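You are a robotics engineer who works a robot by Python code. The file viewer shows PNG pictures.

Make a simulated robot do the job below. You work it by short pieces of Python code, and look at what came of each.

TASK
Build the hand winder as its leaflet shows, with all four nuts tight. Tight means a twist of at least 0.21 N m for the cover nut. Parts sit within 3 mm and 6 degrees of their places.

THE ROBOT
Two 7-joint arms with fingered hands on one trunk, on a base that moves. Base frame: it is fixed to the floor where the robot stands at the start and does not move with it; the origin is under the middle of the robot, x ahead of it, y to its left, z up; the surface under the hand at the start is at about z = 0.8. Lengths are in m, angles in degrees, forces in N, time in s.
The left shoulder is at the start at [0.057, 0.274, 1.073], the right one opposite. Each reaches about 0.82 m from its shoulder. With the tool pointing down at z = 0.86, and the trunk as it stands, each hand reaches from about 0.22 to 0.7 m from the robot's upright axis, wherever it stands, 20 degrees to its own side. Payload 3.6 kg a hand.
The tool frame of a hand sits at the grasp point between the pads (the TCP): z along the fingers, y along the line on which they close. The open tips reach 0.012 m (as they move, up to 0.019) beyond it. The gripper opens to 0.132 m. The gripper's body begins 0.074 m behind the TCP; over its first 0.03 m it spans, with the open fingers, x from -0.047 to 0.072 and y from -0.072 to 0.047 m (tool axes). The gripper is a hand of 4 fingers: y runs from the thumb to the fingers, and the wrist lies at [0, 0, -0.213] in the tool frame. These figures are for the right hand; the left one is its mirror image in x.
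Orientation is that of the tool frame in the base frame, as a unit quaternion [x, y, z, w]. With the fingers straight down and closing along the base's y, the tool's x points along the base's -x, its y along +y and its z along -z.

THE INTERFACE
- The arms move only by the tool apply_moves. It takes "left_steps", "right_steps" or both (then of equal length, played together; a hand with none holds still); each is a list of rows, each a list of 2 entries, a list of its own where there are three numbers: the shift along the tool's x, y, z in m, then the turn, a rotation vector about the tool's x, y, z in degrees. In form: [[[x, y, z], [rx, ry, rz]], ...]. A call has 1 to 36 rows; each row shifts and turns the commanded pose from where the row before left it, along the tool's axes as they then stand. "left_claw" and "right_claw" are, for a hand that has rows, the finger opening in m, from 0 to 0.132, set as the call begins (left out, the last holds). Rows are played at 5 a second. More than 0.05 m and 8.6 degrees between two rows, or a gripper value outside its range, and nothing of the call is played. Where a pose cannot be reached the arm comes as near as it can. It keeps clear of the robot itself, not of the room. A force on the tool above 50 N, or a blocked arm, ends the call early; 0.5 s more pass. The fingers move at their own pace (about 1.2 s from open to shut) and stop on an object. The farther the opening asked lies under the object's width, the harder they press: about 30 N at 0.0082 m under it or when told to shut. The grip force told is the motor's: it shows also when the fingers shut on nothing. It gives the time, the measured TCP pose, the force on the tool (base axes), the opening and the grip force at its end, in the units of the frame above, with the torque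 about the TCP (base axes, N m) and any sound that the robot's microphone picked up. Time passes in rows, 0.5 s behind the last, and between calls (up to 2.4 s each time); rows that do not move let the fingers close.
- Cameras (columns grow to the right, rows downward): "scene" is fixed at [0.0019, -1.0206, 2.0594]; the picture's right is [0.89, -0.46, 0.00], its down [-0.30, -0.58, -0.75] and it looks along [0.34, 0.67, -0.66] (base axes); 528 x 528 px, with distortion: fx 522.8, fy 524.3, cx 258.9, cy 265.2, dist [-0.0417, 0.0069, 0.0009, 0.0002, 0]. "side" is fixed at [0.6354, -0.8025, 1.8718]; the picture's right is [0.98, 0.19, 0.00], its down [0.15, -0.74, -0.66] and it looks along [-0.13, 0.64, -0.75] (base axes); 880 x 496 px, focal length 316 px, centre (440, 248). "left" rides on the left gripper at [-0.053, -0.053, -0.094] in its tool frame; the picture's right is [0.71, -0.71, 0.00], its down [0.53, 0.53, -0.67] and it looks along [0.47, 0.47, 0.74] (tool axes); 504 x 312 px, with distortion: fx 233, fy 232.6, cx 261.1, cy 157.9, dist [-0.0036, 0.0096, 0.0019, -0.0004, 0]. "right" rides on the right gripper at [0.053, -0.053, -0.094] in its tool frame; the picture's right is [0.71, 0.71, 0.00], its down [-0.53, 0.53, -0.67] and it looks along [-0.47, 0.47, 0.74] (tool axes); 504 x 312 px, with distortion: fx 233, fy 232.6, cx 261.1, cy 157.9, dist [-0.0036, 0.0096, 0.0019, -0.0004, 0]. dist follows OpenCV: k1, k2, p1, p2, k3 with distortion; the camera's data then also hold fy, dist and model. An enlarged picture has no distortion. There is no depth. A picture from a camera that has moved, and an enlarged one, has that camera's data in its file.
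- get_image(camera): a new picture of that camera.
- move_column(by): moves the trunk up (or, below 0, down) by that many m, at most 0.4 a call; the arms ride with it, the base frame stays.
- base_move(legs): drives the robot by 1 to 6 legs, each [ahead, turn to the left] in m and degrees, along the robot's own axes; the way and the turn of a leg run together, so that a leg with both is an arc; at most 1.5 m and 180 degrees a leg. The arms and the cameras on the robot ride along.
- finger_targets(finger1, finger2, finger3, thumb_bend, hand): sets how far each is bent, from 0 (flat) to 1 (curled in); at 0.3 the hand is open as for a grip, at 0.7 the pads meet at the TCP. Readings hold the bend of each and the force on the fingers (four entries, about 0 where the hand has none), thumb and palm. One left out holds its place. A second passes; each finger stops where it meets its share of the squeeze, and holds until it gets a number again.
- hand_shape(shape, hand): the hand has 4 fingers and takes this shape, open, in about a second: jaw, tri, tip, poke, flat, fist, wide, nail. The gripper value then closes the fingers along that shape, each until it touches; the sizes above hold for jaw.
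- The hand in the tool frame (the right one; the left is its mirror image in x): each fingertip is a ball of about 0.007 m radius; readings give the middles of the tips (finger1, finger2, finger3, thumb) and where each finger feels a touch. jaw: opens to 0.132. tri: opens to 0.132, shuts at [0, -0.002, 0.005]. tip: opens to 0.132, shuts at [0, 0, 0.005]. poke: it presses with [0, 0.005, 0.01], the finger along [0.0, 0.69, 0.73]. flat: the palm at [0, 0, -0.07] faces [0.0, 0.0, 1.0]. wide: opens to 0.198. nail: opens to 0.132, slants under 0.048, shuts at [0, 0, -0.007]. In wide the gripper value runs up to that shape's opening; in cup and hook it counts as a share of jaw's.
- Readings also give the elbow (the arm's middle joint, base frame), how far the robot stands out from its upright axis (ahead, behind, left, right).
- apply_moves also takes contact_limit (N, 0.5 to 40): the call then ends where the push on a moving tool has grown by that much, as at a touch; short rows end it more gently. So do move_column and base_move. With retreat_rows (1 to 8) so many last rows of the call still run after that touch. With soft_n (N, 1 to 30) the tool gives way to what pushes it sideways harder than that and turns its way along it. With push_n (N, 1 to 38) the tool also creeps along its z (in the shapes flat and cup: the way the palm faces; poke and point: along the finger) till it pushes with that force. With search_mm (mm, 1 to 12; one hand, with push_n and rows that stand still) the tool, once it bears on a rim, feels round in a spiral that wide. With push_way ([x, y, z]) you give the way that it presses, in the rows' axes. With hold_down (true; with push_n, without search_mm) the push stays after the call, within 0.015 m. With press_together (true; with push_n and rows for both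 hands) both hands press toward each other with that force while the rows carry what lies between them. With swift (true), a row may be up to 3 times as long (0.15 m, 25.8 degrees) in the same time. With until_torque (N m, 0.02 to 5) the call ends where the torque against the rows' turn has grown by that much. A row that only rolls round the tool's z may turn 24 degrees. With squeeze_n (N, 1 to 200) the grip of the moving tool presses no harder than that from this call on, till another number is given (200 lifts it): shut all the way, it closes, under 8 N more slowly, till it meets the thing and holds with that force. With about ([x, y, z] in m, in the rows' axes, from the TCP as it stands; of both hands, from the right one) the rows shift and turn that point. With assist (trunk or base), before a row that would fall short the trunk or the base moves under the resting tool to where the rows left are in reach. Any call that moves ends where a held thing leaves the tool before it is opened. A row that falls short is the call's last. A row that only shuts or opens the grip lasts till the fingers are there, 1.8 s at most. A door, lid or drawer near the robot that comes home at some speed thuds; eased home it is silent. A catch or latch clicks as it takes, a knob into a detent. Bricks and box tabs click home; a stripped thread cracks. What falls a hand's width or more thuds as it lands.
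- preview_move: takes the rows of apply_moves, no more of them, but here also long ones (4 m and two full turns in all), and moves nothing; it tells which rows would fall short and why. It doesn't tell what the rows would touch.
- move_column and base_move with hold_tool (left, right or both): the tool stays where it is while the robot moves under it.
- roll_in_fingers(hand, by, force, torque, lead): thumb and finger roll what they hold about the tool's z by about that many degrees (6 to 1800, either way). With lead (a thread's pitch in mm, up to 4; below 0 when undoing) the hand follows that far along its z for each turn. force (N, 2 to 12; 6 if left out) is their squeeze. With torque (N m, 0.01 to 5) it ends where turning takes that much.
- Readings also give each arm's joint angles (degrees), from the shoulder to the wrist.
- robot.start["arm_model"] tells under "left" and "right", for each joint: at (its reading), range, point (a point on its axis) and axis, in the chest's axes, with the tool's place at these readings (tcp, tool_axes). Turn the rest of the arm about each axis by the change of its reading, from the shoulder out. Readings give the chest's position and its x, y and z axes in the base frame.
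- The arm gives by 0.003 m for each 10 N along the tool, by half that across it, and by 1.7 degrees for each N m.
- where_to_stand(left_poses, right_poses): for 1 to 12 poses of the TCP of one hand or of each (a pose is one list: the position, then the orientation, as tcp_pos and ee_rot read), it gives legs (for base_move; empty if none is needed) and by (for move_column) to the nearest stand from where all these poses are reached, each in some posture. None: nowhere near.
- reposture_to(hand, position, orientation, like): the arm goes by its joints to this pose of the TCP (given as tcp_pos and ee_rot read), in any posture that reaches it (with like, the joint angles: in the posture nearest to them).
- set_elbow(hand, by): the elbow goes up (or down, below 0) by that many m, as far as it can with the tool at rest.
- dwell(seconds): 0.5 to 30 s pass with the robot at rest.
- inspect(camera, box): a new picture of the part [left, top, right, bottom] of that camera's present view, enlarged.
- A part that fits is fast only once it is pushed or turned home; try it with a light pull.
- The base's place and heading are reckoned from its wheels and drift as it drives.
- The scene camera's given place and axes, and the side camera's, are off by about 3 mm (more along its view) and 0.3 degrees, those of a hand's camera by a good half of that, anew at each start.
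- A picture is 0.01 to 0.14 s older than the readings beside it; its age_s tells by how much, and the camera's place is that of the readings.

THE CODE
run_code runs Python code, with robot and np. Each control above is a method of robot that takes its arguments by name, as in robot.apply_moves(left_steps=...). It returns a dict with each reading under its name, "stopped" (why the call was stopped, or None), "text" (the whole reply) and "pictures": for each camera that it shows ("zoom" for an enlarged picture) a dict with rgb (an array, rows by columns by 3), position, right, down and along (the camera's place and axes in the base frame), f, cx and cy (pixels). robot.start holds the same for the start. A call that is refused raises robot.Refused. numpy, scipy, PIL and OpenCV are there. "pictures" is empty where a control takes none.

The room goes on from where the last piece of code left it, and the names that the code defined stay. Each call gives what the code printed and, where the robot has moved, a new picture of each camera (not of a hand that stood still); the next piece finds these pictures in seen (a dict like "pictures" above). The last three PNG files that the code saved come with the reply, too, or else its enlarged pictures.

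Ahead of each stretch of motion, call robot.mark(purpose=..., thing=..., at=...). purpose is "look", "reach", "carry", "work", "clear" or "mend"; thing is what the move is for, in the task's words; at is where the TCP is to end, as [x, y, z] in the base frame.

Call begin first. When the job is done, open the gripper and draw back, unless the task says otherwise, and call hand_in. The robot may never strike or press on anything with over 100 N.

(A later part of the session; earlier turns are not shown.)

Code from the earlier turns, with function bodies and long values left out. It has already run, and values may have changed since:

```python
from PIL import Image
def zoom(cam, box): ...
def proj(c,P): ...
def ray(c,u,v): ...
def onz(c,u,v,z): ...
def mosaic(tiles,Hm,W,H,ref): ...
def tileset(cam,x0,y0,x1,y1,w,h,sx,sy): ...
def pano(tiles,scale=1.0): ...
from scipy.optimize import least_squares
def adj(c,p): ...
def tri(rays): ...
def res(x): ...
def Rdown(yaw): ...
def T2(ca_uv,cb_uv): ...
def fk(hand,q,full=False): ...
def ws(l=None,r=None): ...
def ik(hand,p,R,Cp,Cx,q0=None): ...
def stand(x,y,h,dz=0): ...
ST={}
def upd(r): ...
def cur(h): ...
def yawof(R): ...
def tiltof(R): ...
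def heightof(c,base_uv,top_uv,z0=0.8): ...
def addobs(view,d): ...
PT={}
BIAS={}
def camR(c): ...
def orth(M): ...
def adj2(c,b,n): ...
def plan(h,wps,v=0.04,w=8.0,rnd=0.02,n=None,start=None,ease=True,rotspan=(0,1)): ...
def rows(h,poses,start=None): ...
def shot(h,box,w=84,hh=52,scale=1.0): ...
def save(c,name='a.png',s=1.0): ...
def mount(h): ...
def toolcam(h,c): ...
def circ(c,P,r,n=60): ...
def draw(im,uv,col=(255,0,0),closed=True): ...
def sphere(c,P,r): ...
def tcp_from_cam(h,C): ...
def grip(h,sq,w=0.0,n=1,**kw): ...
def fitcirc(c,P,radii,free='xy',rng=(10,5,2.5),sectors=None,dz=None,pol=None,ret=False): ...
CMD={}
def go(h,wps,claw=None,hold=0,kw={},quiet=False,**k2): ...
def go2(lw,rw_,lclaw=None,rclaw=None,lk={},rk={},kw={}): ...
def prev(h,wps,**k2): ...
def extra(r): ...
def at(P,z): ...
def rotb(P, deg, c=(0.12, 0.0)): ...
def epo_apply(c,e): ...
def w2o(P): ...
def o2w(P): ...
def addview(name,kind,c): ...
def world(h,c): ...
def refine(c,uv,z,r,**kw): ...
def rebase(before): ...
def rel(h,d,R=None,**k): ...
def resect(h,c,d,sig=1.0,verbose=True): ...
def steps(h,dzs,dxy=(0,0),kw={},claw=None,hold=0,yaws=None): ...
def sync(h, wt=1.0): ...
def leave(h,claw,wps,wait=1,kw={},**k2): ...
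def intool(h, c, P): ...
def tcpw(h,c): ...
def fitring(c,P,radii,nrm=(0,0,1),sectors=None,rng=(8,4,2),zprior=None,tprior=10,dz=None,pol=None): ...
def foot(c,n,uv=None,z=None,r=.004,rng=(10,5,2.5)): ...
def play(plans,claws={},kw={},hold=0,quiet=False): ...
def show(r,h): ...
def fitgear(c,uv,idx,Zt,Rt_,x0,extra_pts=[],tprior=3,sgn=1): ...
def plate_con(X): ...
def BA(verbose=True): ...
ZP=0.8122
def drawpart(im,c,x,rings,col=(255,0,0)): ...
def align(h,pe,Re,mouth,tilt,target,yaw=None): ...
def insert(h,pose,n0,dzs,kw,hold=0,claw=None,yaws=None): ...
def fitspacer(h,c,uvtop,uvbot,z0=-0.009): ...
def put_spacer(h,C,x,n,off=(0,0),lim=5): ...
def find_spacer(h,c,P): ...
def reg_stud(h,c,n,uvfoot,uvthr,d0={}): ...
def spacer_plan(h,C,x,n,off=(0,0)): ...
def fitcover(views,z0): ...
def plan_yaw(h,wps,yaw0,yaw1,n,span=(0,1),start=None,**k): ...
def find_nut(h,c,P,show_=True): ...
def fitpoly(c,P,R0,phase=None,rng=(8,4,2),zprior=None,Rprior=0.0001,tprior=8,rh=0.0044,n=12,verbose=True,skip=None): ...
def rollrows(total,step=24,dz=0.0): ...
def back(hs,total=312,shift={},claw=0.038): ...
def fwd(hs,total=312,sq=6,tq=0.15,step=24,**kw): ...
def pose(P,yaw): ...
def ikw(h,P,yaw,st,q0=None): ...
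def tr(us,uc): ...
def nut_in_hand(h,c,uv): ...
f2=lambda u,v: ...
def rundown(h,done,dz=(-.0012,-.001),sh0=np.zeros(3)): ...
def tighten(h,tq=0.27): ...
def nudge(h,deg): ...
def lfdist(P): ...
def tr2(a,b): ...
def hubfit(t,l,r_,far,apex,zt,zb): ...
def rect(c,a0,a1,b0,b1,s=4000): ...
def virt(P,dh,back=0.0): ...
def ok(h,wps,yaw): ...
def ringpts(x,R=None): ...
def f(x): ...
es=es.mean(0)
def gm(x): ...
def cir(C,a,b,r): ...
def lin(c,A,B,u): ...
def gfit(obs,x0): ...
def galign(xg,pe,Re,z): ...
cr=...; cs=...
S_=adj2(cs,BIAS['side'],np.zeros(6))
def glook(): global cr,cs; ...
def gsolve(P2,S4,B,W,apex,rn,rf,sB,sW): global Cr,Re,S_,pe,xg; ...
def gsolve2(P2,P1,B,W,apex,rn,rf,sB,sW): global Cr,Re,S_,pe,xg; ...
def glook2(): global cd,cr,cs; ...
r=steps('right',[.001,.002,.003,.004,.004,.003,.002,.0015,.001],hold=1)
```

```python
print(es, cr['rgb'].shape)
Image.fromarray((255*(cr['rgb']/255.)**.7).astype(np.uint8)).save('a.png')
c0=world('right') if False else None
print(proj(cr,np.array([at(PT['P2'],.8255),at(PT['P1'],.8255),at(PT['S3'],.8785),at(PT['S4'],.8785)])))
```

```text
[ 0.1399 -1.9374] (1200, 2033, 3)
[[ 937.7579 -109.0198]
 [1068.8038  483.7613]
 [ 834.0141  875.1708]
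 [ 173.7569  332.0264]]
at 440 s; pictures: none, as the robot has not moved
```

```python
Image.fromarray((255*(cr['rgb']/255.)**.7).astype(np.uint8)).save('full1.png')
print(PT)
```

```text
{'S1': array([0.4354, 0.005 , 0.8794]), 'S2': array([0.5315, 0.004 , 0.8794]), 'A1': array([ 0.483 , -0.0408,  0.8471]), 'A2': array([ 0.4823, -0.1038,  0.867 ]), 'A3': array([ 0.4817, -0.1577,  0.8471]), 'S3': array([ 0.4334, -0.1879,  0.8794]), 'S4': array([ 0.5295, -0.1889,  0.8794]), 'P1': array([ 0.4351, -0.2349,  0.8263]), 'P2': array([ 0.5006, -0.2688,  0.8263]), 'white': array([ 0.6049, -0.1298,  0.8319]), 'sp1': array([ 0.6108, -0.0464,  0.8445]), 'nut1': array([0.6263, 0.0003, 0.8139]), 'j1': array([0.4117, 0.031 , 0.8068]), 'j2': array([0.5554, 0.0299, 0.8076]), 'j4': array([ 0.5522, -0.3075,  0.8077]), 'w1': array([0.4553, 0.1795, 0.8174]), 'w2': array([0.4558, 0.2393, 0.8172]), 'w3': array([0.4664, 0.2802, 0.809 ]), 'collar': array([0.4552, 0.1222, 0.8125]), 'blue': array([0.5999, 0.2807, 0.8624]), 'bd1': array([0.417, 0.339, 0.805]), 'bd2': array([0.4152, 0.0803, 0.8051]), 'nut2': array([ 0.6332, -0.309 ,  0.8139]), 'nut3': array([ 0.4417, -0.3447,  0.8139]), 'nut4': array([ 0.7985, -0.3902,  0.8139]), 'sp2': array([ 0.5931, -0.3737,  0.8444]), 'sp3': array([ 0.6823, -0.3846,  0.8445]), 'sp4': array([ 0.4298, -0.4954,  0.8445]), 'drum': array([ 0.5224, -0.3864,  0.8253]), 'hub': array([ 0.5131, -0.5513,  0.8203]), 'knob': array([ 0.5135, -0.5006,  0.8573]), 'c1': array([ 0.5747, -0.4628,  0.8045]), 'c2': array([ 0.768 , -0.4557,  0.805 ]), 'c3': array([ 0.7717, -0.5518,  0.8039]), 'c4': array([ 0.578 , -0.5589,  0.8046]), 'cA1': array([ 0.621 , -0.5094,  0.8049]), 'cA2': array([ 0.6844, -0.5072,  0.8054]), 'cA3': array([ 0.7387, -0.5051,  0.8046]), 'bar1': array([ 0.6599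, -0.4739,  0.8196]), 'bar2': array([ 0.6623, -0.5407,  0.8165]), 'lf_tr': array([ 0.8185, -0.3353,  1.0621]), 'cone': array([0.5467, 0.1065, 0.8974]), 'guide': array([0.5856, 0.1958, 0.8213]), 'pinion': array([0.6307, 0.07  , 0.8619]), 'wt0': array([ 0.5666, -0.1347,  0.8208]), 'wt3': array([ 0.5741, -0.1058,  0.8205]), 'wt6': array([ 0.6   , -0.0911,  0.8208]), 'wt9': array([ 0.6287, -0.0989,  0.8206]), 'wt12': array([ 0.6437, -0.1244,  0.8202]), 'wt15': array([ 0.6358, -0.1533,  0.8208]), 'wt18': array([ 0.61  , -0.1682,  0.8208]), 'wt21': array([ 0.5812, -0.1605,  0.8212]), 'lf_br': array([ 0.6677, -0.3346,  0.8008]), 'foot': array([ 0.8587, -0.3368,  0.8008])}
at 440 s; pictures: none, as the robot has not moved
```

```python
cr=shot('right',[100,0,440,200]);Image.fromarray((255*(cr['rgb']/255.)**.7).astype(np.uint8)).save('full2.png')
import os;print(os.getcwd(),[f for f in os.listdir('.') if f.endswith('png')][:30])
```

```text
/workdir/runs/start0 ['full1.png', 'left0.png', 'full2.png', 'cr.png', 'leaf.png', 'a.png', 'c.png', 'scene.png', 'side0.png', 'd.png', 'right0.png', 'scene0.png', 'left1.png', 'scene1.png', 'right1.png', 'left.png', 'cl.png', 'side.png', 'b.png', 'right.png']
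at 440 s; pictures: none, as the robot has not moved
```

View /workdir/runs/start0/full2.png

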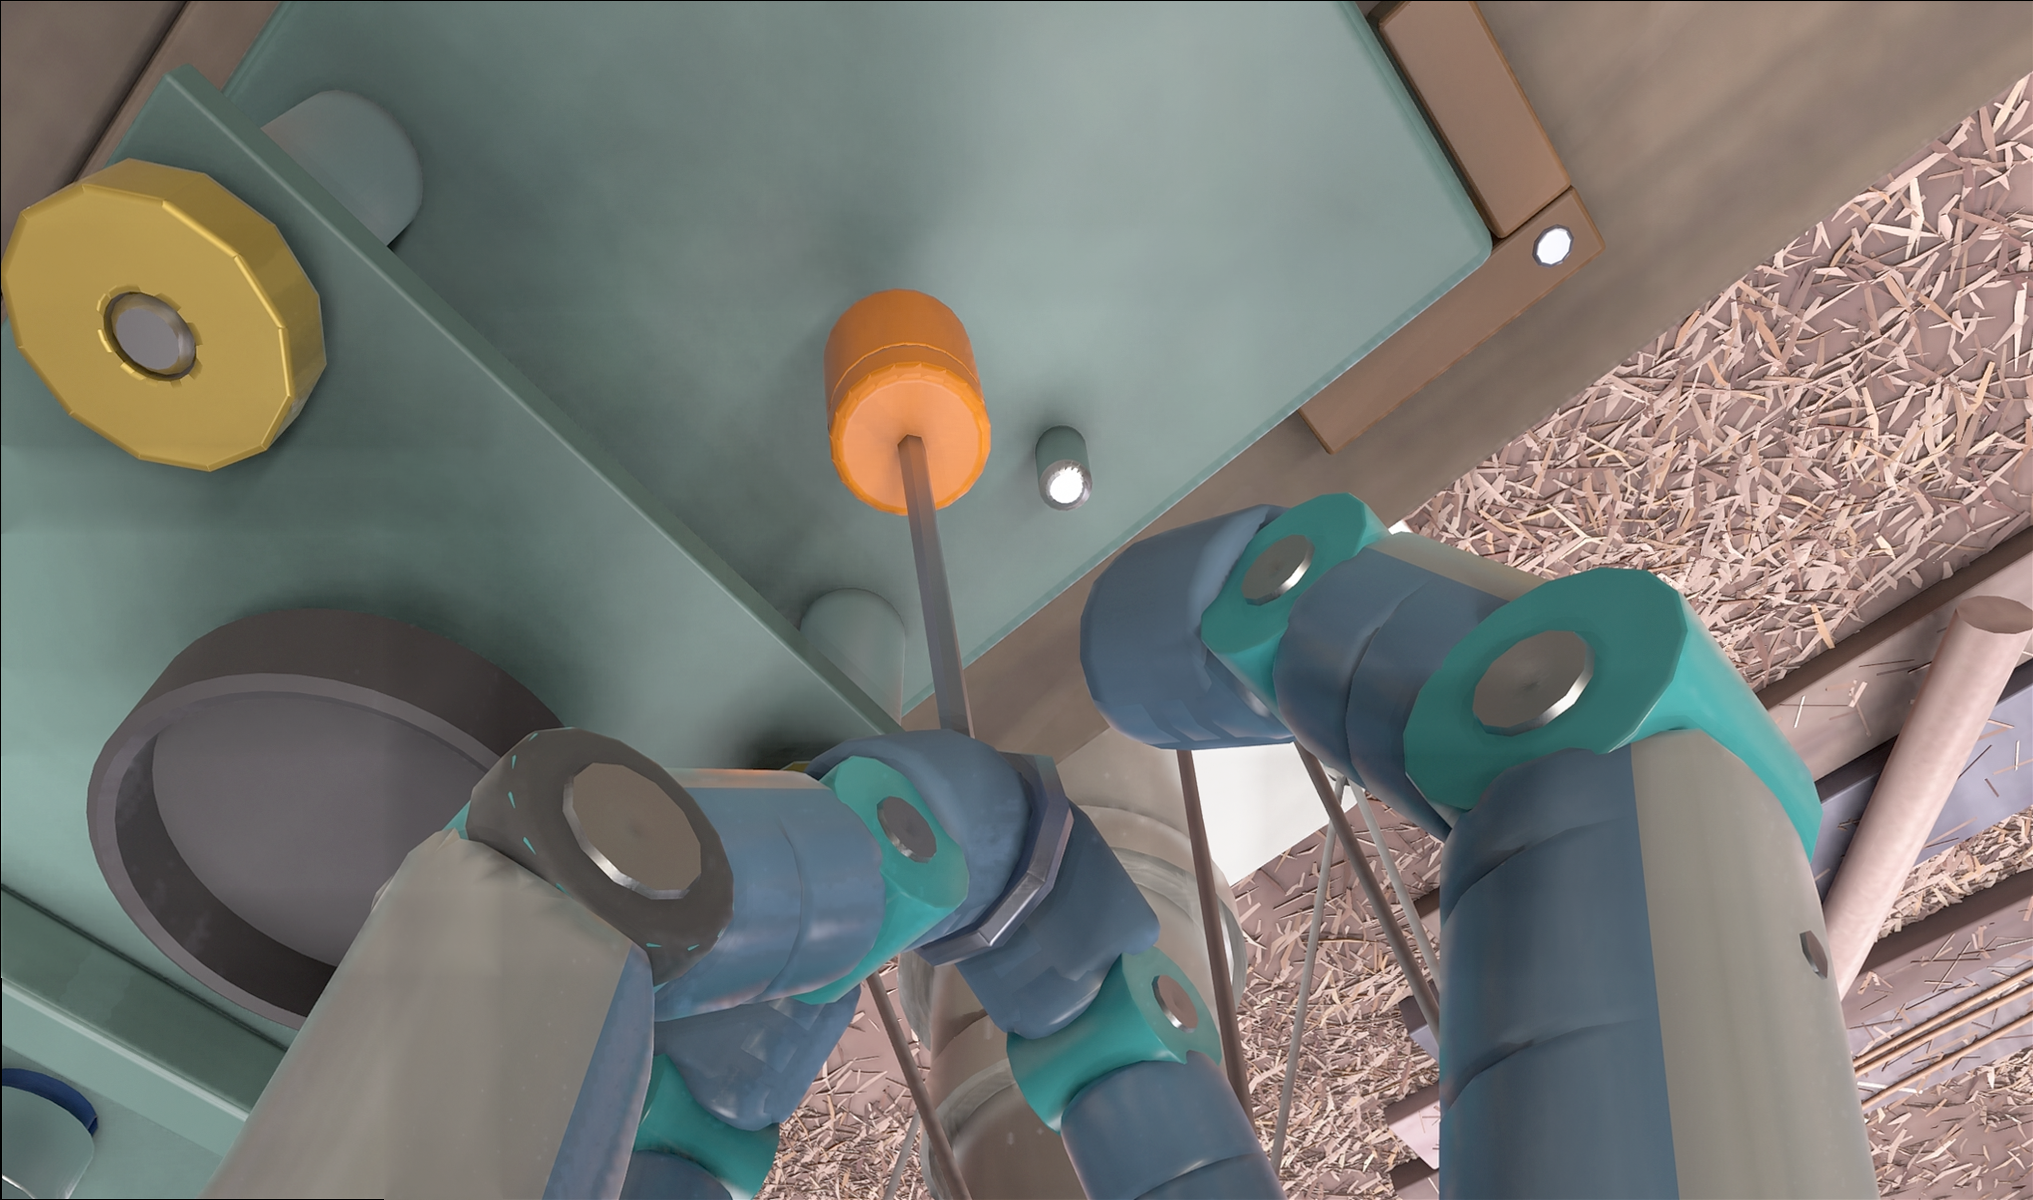

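```python
O=np.array([400,0])
Cr=resect('right',cr,{tuple(at(PT['S4'],.8785)):np.array([146,334]),tuple(at(PT['P1'],.8255)):np.array([1066,485]),(0.408,-0.3055,0.806):np.array([1553,246])},2.0)
pe,Re=tcp_from_cam('right',Cr);print(pe,yawof(Re),tiltof(Re))
# model of ring vertices from the free-standing picture (tool frame)
V0=np.array([(640,738),(651,796),(627,862),(573,915),(518,935)])+O
C0t=np.array([.0007,.0003,.0033])
Vm=[]
for uv in V0:
    d=Re.inv().apply(ray(Cr,uv)) if np.ndim(ray(Cr,uv))==1 else None
    o=Re.inv().apply(np.array(Cr['position'])-pe)
    t=(C0t[1]+.0003-o[1])/d[1];Vm.append(o+t*d-C0t)
Vm=np.array(Vm);print((Vm*1e3).round(1),np.linalg.norm(Vm,axis=1)*1e3)
print('tool x in world',Re.apply([1,0,0]),'y',Re.apply([0,1,0]))
```

```text
resect [-0.5  0.2 -2.9] [ 0.01 -0.06 -0.02] res [ 1.3 -0.3 -0.5 -0.3 -1.2 -0.1]
[ 0.4547 -0.2313  0.9319] 92.84527607294645 [ 0.095  -0.0573]
Traceback (most recent call last):
  File "code215", line 10, in <module>
    d=Re.inv().apply(ray(Cr,uv)) if np.ndim(ray(Cr,uv))==1 else None
                                            ~~~^^^^^^^
TypeError: ray() missing 1 required positional argument: 'v'
at 440 s; pictures: none, as the robot has not moved
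```

```python
def rdir(C,uv):
    d=np.array(C['along'])+np.array(C['right'])*(uv[0]-C['cx'])/C['f']+np.array(C['down'])*(uv[1]-C['cy'])/C['f'];return d/np.linalg.norm(d)
print(proj(Cr,np.array(Cr['position'])+.1*rdir(Cr,(900,700))))
Vm=[]
for uv in V0:
    d=Re.inv().apply(rdir(Cr,uv));o=Re.inv().apply(np.array(Cr['position'])-pe)
    t=(C0t[1]+.0003-o[1])/d[1];Vm.append(o+t*d-C0t)
Vm=np.array(Vm);print((Vm*1e3).round(1),np.linalg.norm(Vm,axis=1)*1e3)
print('tool x in world',Re.apply([1,0,0]),'y',Re.apply([0,1,0]))
```

```text
[900. 700.]
[[ 9.   0.3  7.4]
 [ 9.7  0.3 -2. ]
 [ 6.6  0.3 -8. ]
 [ 0.5  0.3 -9.5]
 [-6.2  0.3 -6.7]] [11.6356  9.8602 10.3964  9.5019  9.0751]
tool x in world [ 0.0496 -0.9988  0.0011] y [-0.9988 -0.0496 -0.0016]
at 440 s; pictures: none, as the robot has not moved
```

```python
def gfit3(obs,x0):
    def f(x):
        C,n,e,g=gm(x);B=C+.0733*n;M=C+.095*n;out=[]
        out+=list(proj(Cr,B)-obs['B']);uv=proj(Cr,cir(B+.001*n,e,g,.0101));out+=[(uv[:,0].max()-uv[:,0].min()-obs['W'])*1.0]
        uv=proj(Cr,cir(M-.0005*n,e,g,.0100));out+=[uv[:,1].min()-obs['apex']]
        out+=[lin(Cr,C,B,obs['St'])]
        P=C+np.outer(Vm[:,0],e)-np.outer(Vm[:,1],g)+np.outer(Vm[:,2],n)
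        out+=list(((proj(Cr,P)-obs['V'])/3).ravel())
        if 'sB' in obs: out+=list((proj(S_,B)+es-obs['sB'])*1.5)+[lin(S_,C,B,obs['sW']-es)*1.5]
        return np.array(out)
    s=least_squares(f,x0,x_scale=[1e-3]*3+[.01]*3);print('res',s.fun.round(1));C,n,e,g=gm(s.x)
    print('C',C,'n',n,'tilt %.1f'%np.degrees(np.arccos(-n[2])),'ring dir %.1f'%np.degrees(s.x[5]),'mouth',C+.095*n)
    print('in tool',Re.inv().apply(C-pe),Re.inv().apply(n),'mouth-pin',((C+.095*n-at(PT['P1'],.8255))*1e3).round(1));return s.x
S_=adj2(cs,BIAS['side'],np.zeros(6))
print('side check',(proj(S_,np.array([at(PT['P1'],.8255),at(PT['P2'],.8255),at(PT['S4'],.8785)]))+es+.375)*4)
obs=dict(B=O+(510.5,441),W=161,apex=290,St=O+(556,730),V=np.array([(654,757),(672,817),(650,888),(592,946),(537,965)])+O,sB=np.array((631,629))/4-.375,sW=np.array((565,437))/4-.375)
xg=gfit3(obs,np.r_[pe+[0,0,-.003],0,0,-np.pi/2])
```

```text
side check [[ 454.3916  721.3432]
 [ 821.126   991.0075]
 [1111.4824  390.6493]]
res [-0.2  3.6  2.8 -2.5 -0.3 -2.4 -1.1 -0.9  1.5  0.6  1.2  1.7 -1.1 -0.5 -2.8 -0.3  0.6 -0.8]
C [ 0.4524 -0.2316  0.929 ] n [ 0.1503  0.0032 -0.9886] tilt 8.6 ring dir -90.5 mouth [ 0.4667 -0.2313  0.8351]
in tool [0.0002 0.0023 0.0029] [ 0.0032 -0.1487  0.9889] mouth-pin [31.6  3.6  9.6]
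at 440 s; pictures: none, as the robot has not moved
```

```python
tg=galign(xg,pe,Re,.8255+.006);print(tg[0],yawof(tg[1]),tiltof(tg[1]))
pl=plan('right',[tg],start=CMD['right'],n=8)
pv=robot.preview_move(right_steps=rows('right',pl,CMD['right'])+[[[0,0,.02],[0,0,0]]]);print(pv['text'][:400])
```

```text
[ 0.4395 -0.2366  0.9314] 93.30748144401333 [-8.8701 -0.0088]
every row is in reach
right fingertips at the last pose, as now bent (base frame): [[0.436, -0.26, 0.906], [0.43, -0.236, 0.908], [0.434, -0.212, 0.906], [0.437, -0.236, 0.909]]
at 440 s; pictures: scene, side
```

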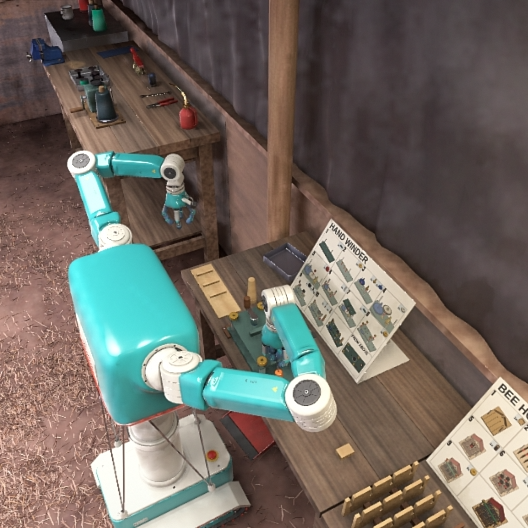

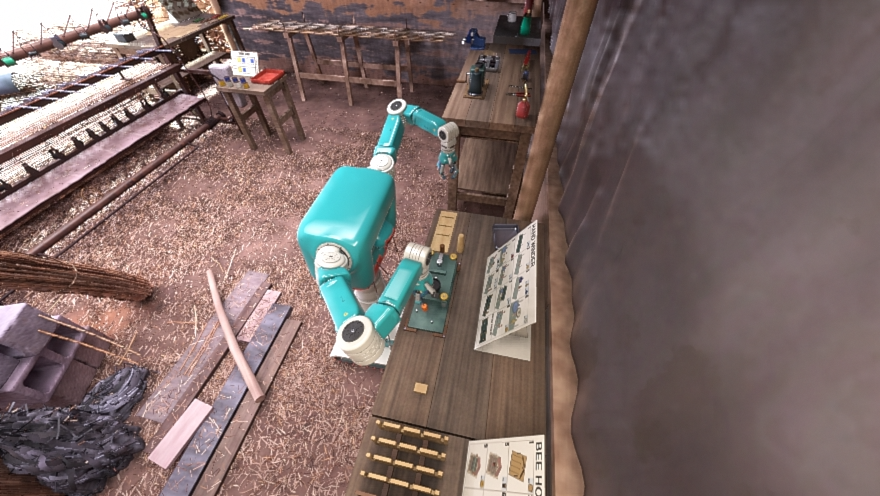

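```python
robot.mark(purpose='carry',thing='wire guide',at=[0.4385,-0.2352,0.9115])
r=play({'right':pl},{},{},hold=1)
glook2()
```

```text
right t 442.4  p [ 0.4381 -0.2363  0.9313] yaw 93.0 tilt [-8.72 -0.06] F [-0.7, -0.9, 1.2] M [0.0, 0.0, -0.02] w 0.0089 gf 2.3
   tips [[23.9, 0.0, 4.8], [-0.3, 5.7, 4.2], [-23.7, 0.6, 4.8], [0.2, -1.6, 1.7]] ff [0.0, 2.1, 0.0, 0.1, 2.0, 0.0] q [88.3, 74.1, -64.2, 131.0, -66.0, 92.9, 75.3]
   meas-cmd mm [-1.4  0.3 -0.1]
  >> right_touch: [-, [0.0004, 0.0037, 0.0029], -, [0.0006, 0.0017, 0.002]]
at 442 s; pictures: scene, right, side, a.png, side.png
```

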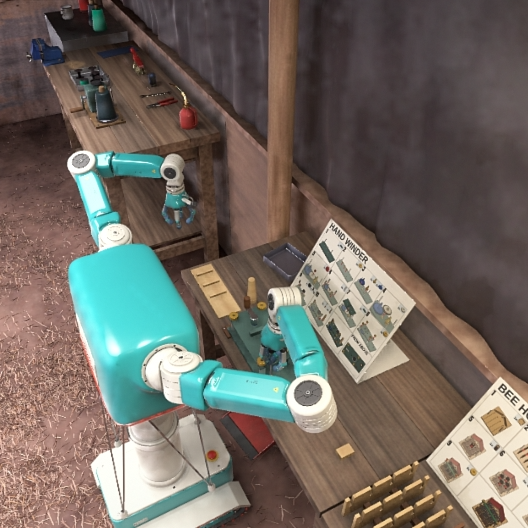

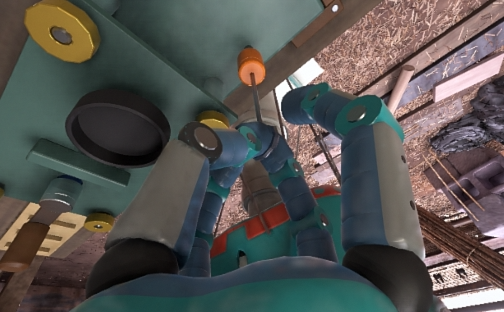

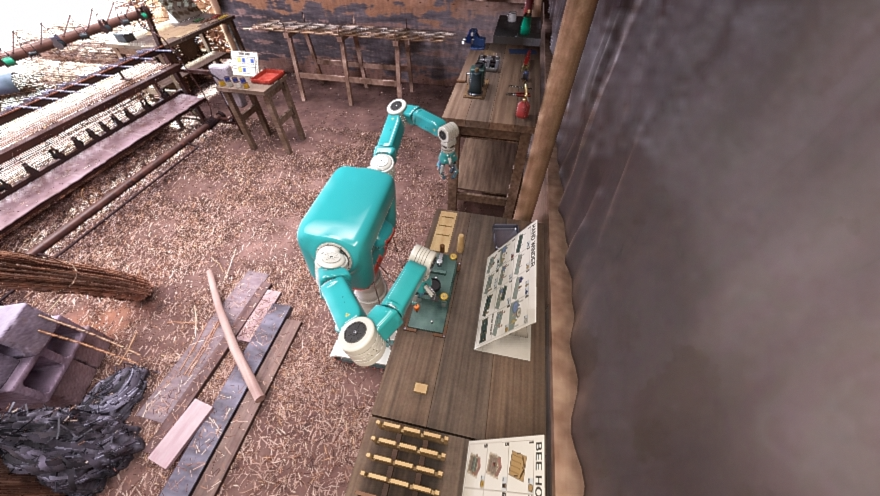

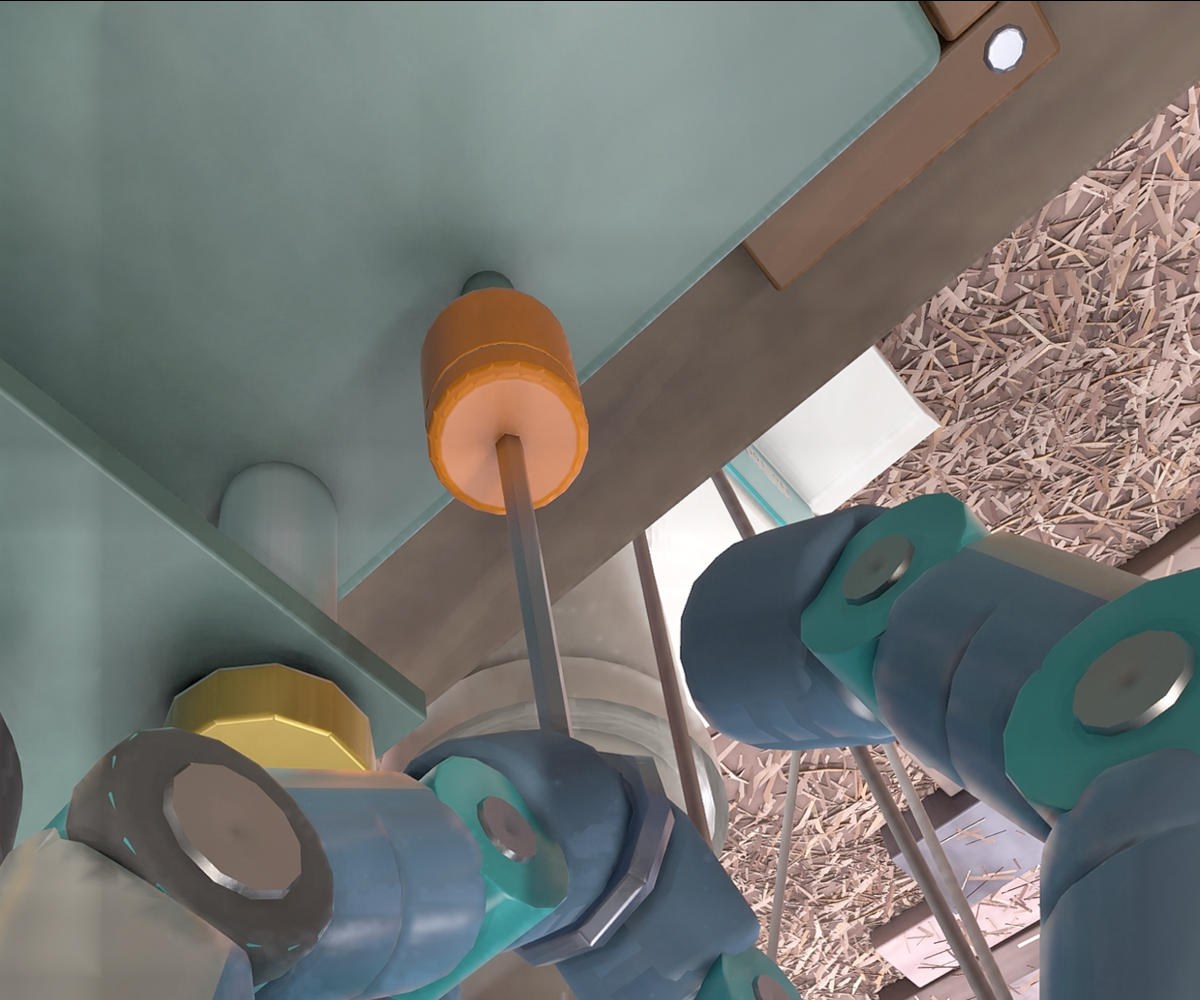

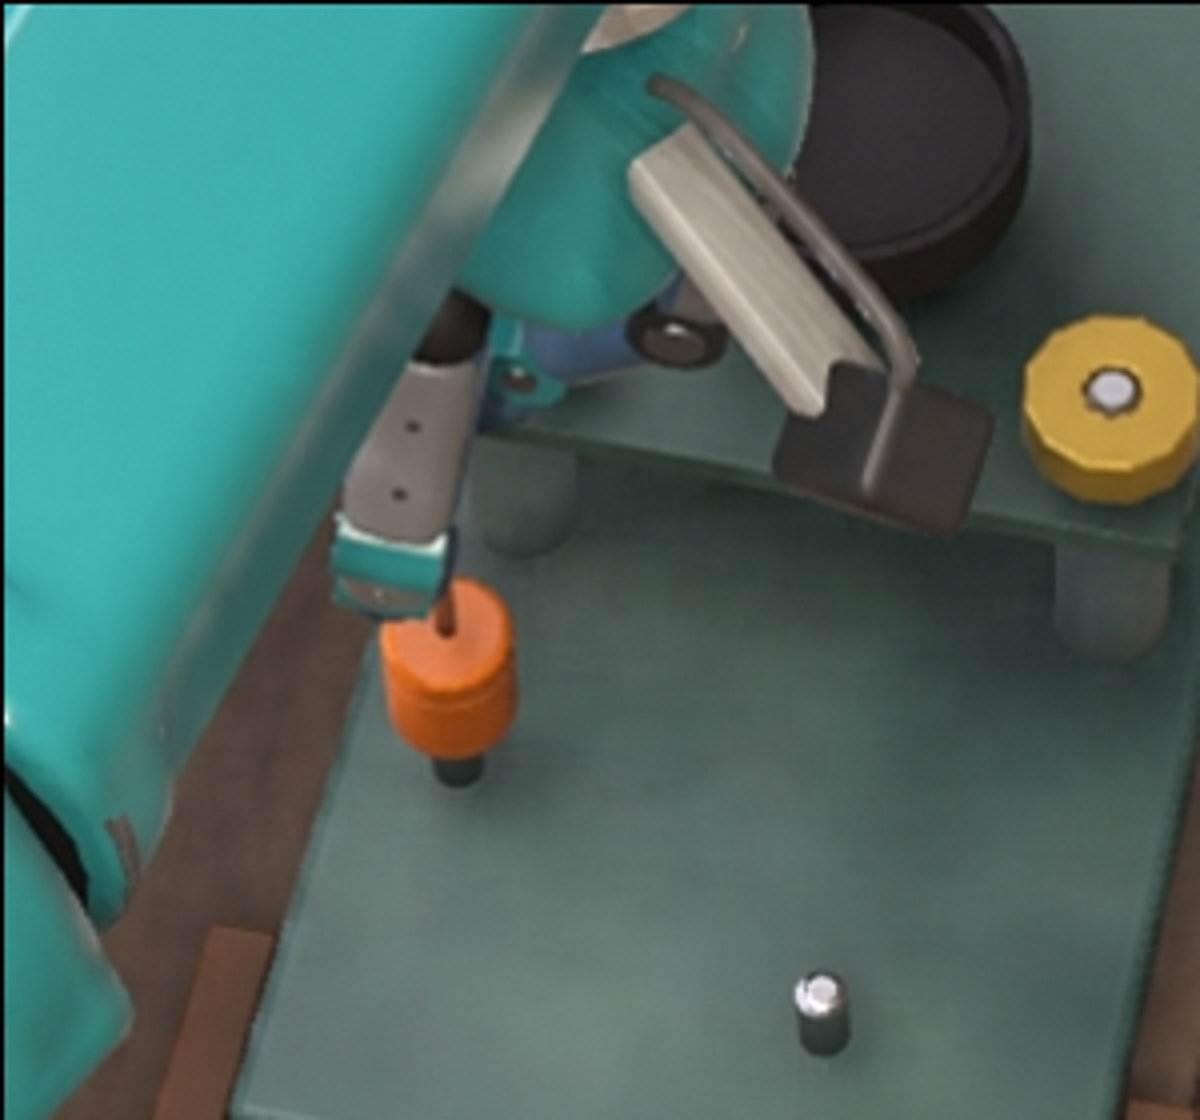

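```python
c2=shot('right',[20,0,104,70]);Image.fromarray((255*(c2['rgb']/255.)**.7).astype(np.uint8)).save('b.png')
print(proj(world('right',c2),at(PT['S4'],.8785)))
cw=world('right',cr)
print(proj(cw,np.array([0.408,-0.3055,0.806]))-O)
uv=proj(cw,cir(at(PT['P1'],ZP),np.array([1,0,0]),np.array([0,1,0]),.004))-O;print(uv[uv[:,1].argmin()],uv.mean(0))
```

```text
[268.5076 215.1291]
[999.2261  49.033 ]
[490.3803 266.3804] [490.1609 294.8248]
at 442 s; pictures: b.png
```

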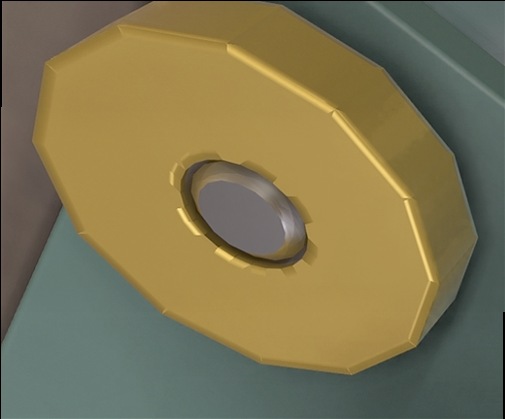

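```python
s4=proj(cr,c2['position']+.1*ray(c2,242,219));print(s4)
Cr=resect('right',cr,{tuple(at(PT['S4'],.8785)):s4,tuple(at(PT['P1'],ZP)):O+np.array([486.8,299.4]),(0.408,-0.3055,0.806):O+np.array([1005,48])},2.0)
pe,Re=tcp_from_cam('right',Cr);print(pe,yawof(Re),tiltof(Re))
S_=adj2(cs,BIAS['side'],np.zeros(6))
obs=dict(B=O+(508.5,440),W=161,apex=289,St=O+(555,730),V=np.array([(654,757),(672,817),(650,888),(592,946),(537,965)])+O,sB=np.array((447,630))/4-.375,sW=np.array((443,595))/4-.375)
xg=gfit3(obs,np.r_[pe+[0,0,-.003],0,0,-np.pi/2])
```

```text
[-228.3877  223.1041]
resect [-0.9  0.1 -2.5] [-0.01 -0.01 -0.02] res [ 0.6 -0.2  0.3 -0.8 -1.3  0.4]
[ 0.4381 -0.2349  0.9289] 92.83236470636042 [-8.7627  0.0087]
res [-0.2  3.6  2.5 -2.7 -0.6 -2.6 -1.  -1.   1.6  0.6  1.3  1.8 -1.2 -0.5 -2.9 -0.5 -0.  -0.5]
C [ 0.4351 -0.2349  0.926 ] n [ 0.001   0.0041 -1.    ] tilt 0.2 ring dir -90.9 mouth [ 0.4352 -0.2345  0.831 ]
in tool [-0.0001  0.0025  0.0033] [ 0.0035 -0.1539  0.9881] mouth-pin [0.1 0.4 5.5]
at 442 s; pictures: none, as the robot has not moved
```

```python
r=steps('right',[-.002]*8+[-.0015,-.001],kw=dict(contact_limit=3.0))
glook2()
```

```text
right t 444.9  p [ 0.4388 -0.2364  0.9134] yaw 92.9 tilt [-8.73 -0.06] F [-0.3, 0.3, 0.3] M [0.03, 0.02, 0.01] w 0.0089 gf 1.6
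   tips [[23.9, 0.0, 4.8], [-0.3, 5.7, 4.2], [-23.7, 0.6, 4.8], [0.4, 0.1, 1.6]] ff [0.0, 1.5, 0.1, 0.0, 1.6, 0.0] q [86.1, 73.6, -65.4, 131.9, -69.0, 91.3, 75.6]
   meas-cmd mm [-0.7  0.2  0.5]
  >> right_touch: [-, [0.0033, 0.0031, 0.0101], -, [0.0041, 0.0001, 0.0067]]
at 445 s; pictures: scene, right, side, a.png, side.png
```

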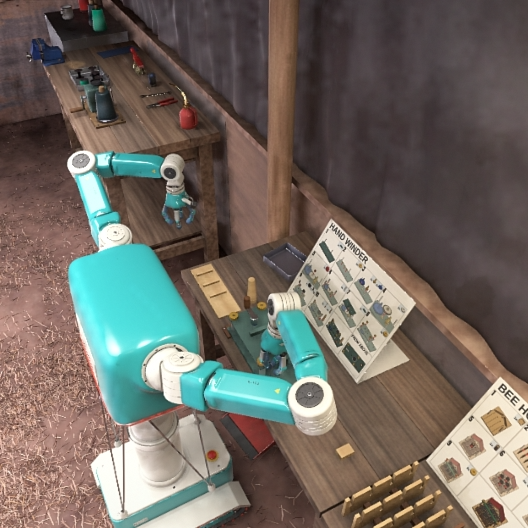

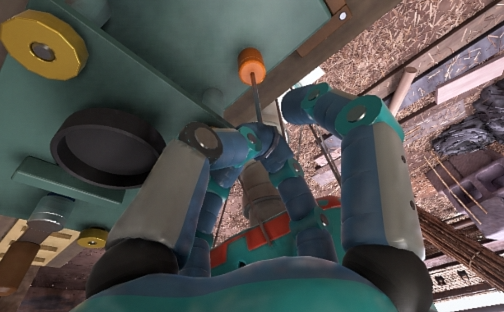

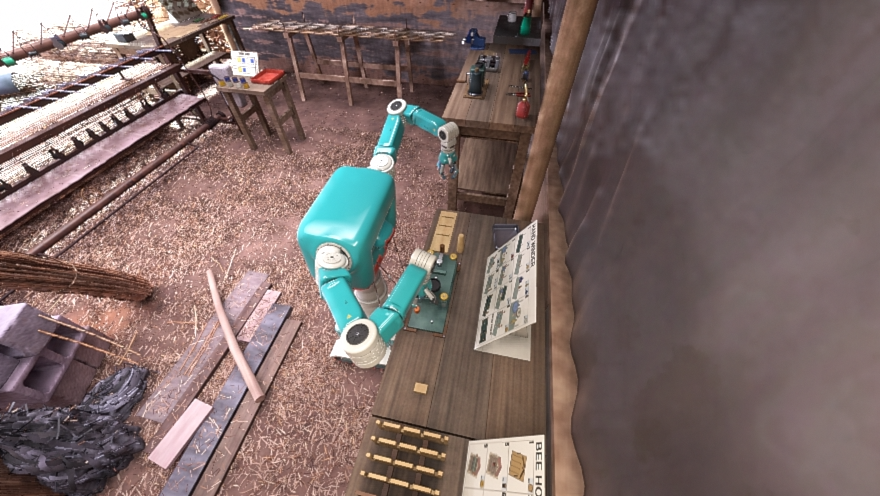

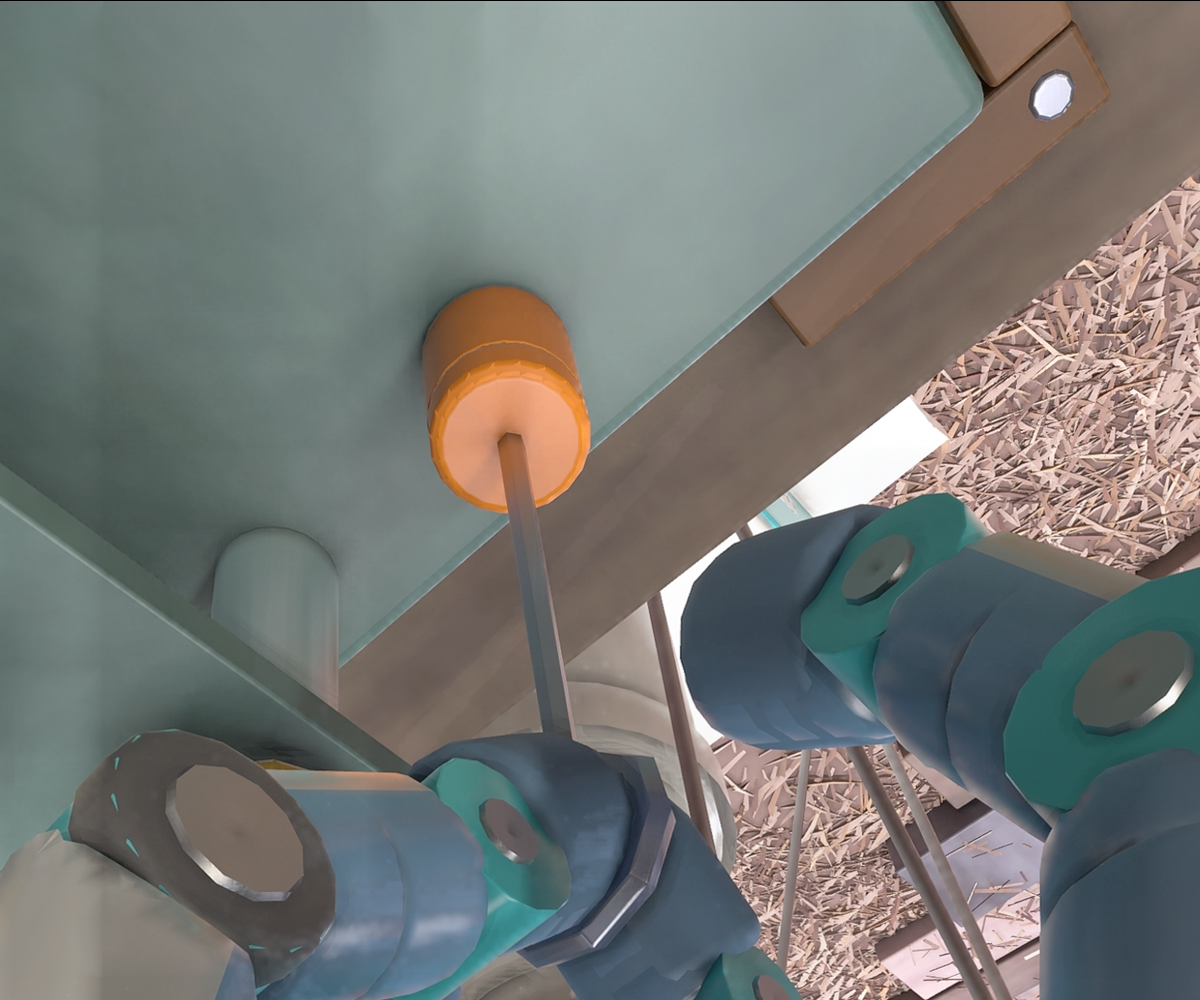

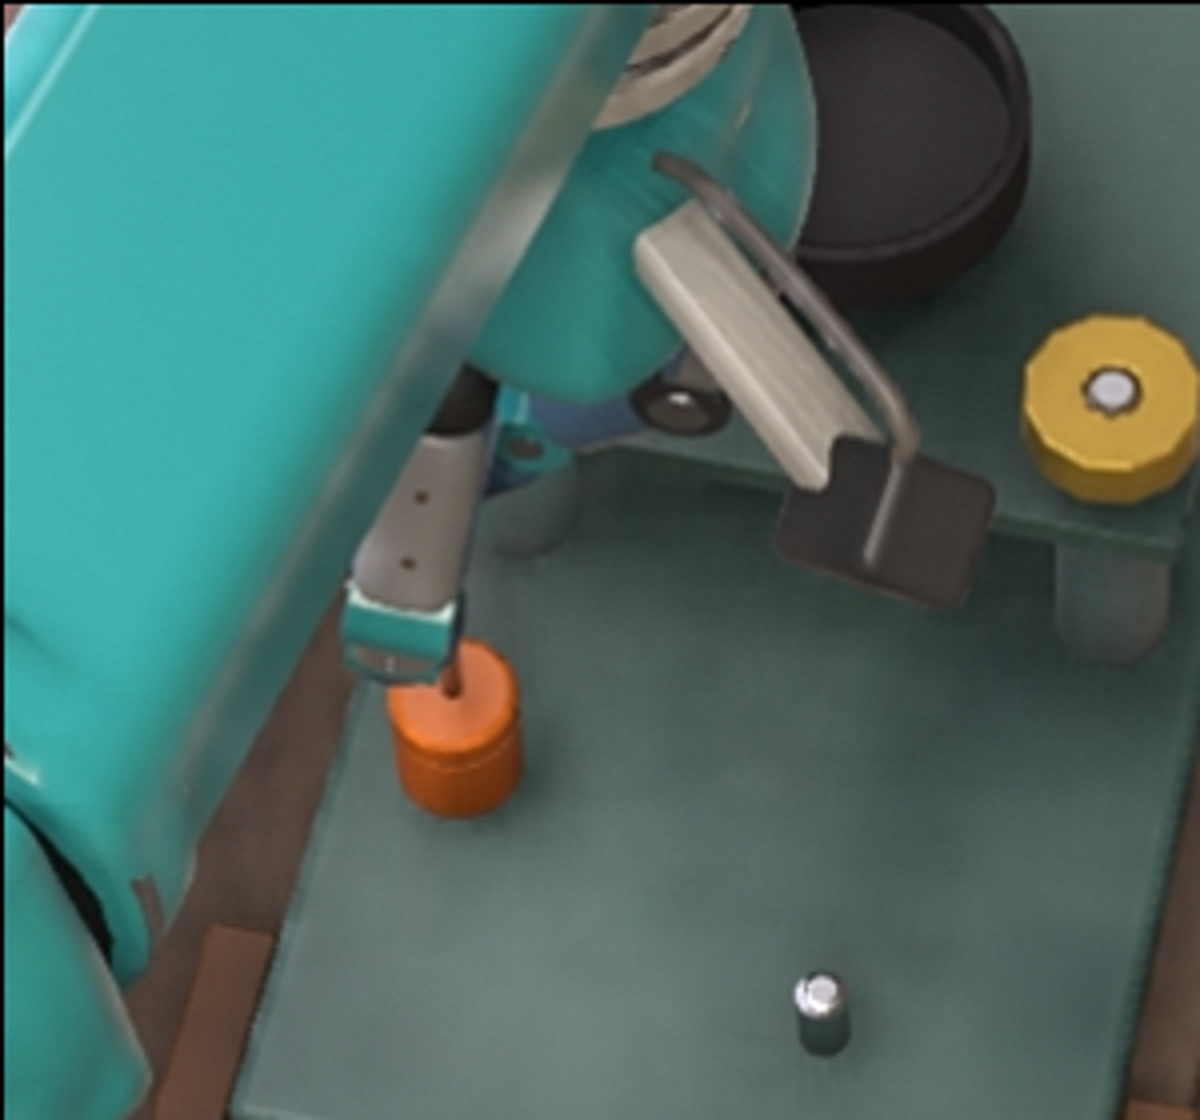

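```python
robot.mark(purpose='work',thing='wire guide',at=[0.4388,-0.2364,0.910])
r=steps('right',[-.001]*5,kw=dict(contact_limit=7.0))
glook2()
```

```text
right t 446.7 STOPPED p [ 0.4381 -0.2344  0.9103] yaw 92.9 tilt [-8.73 -0.06] F [-0.6, 0.8, 2.6] M [-0.02, 0.02, -0.02] w 0.0089 gf 2.3
   tips [[23.9, 0.0, 4.8], [0.2, 6.1, 3.5], [-23.7, 0.6, 4.8], [0.4, -1.1, 2.2]] ff [0.1, 4.7, 0.0, 0.0, 0.0, 0.0] q [85.7, 73.4, -65.6, 131.9, -69.6, 91.1, 75.6]
   meas-cmd mm [-1.4  2.2  2.4]
  >> right_touch: [-, [0.0002, 0.0024, 0.0055], -, -]
  >> heard: snap
  >> stopped in row 5 (right hand): the held thing left the tool; the commanded pose is now the measured one
at 447 s; pictures: scene, right, side, a.png, side.png
```

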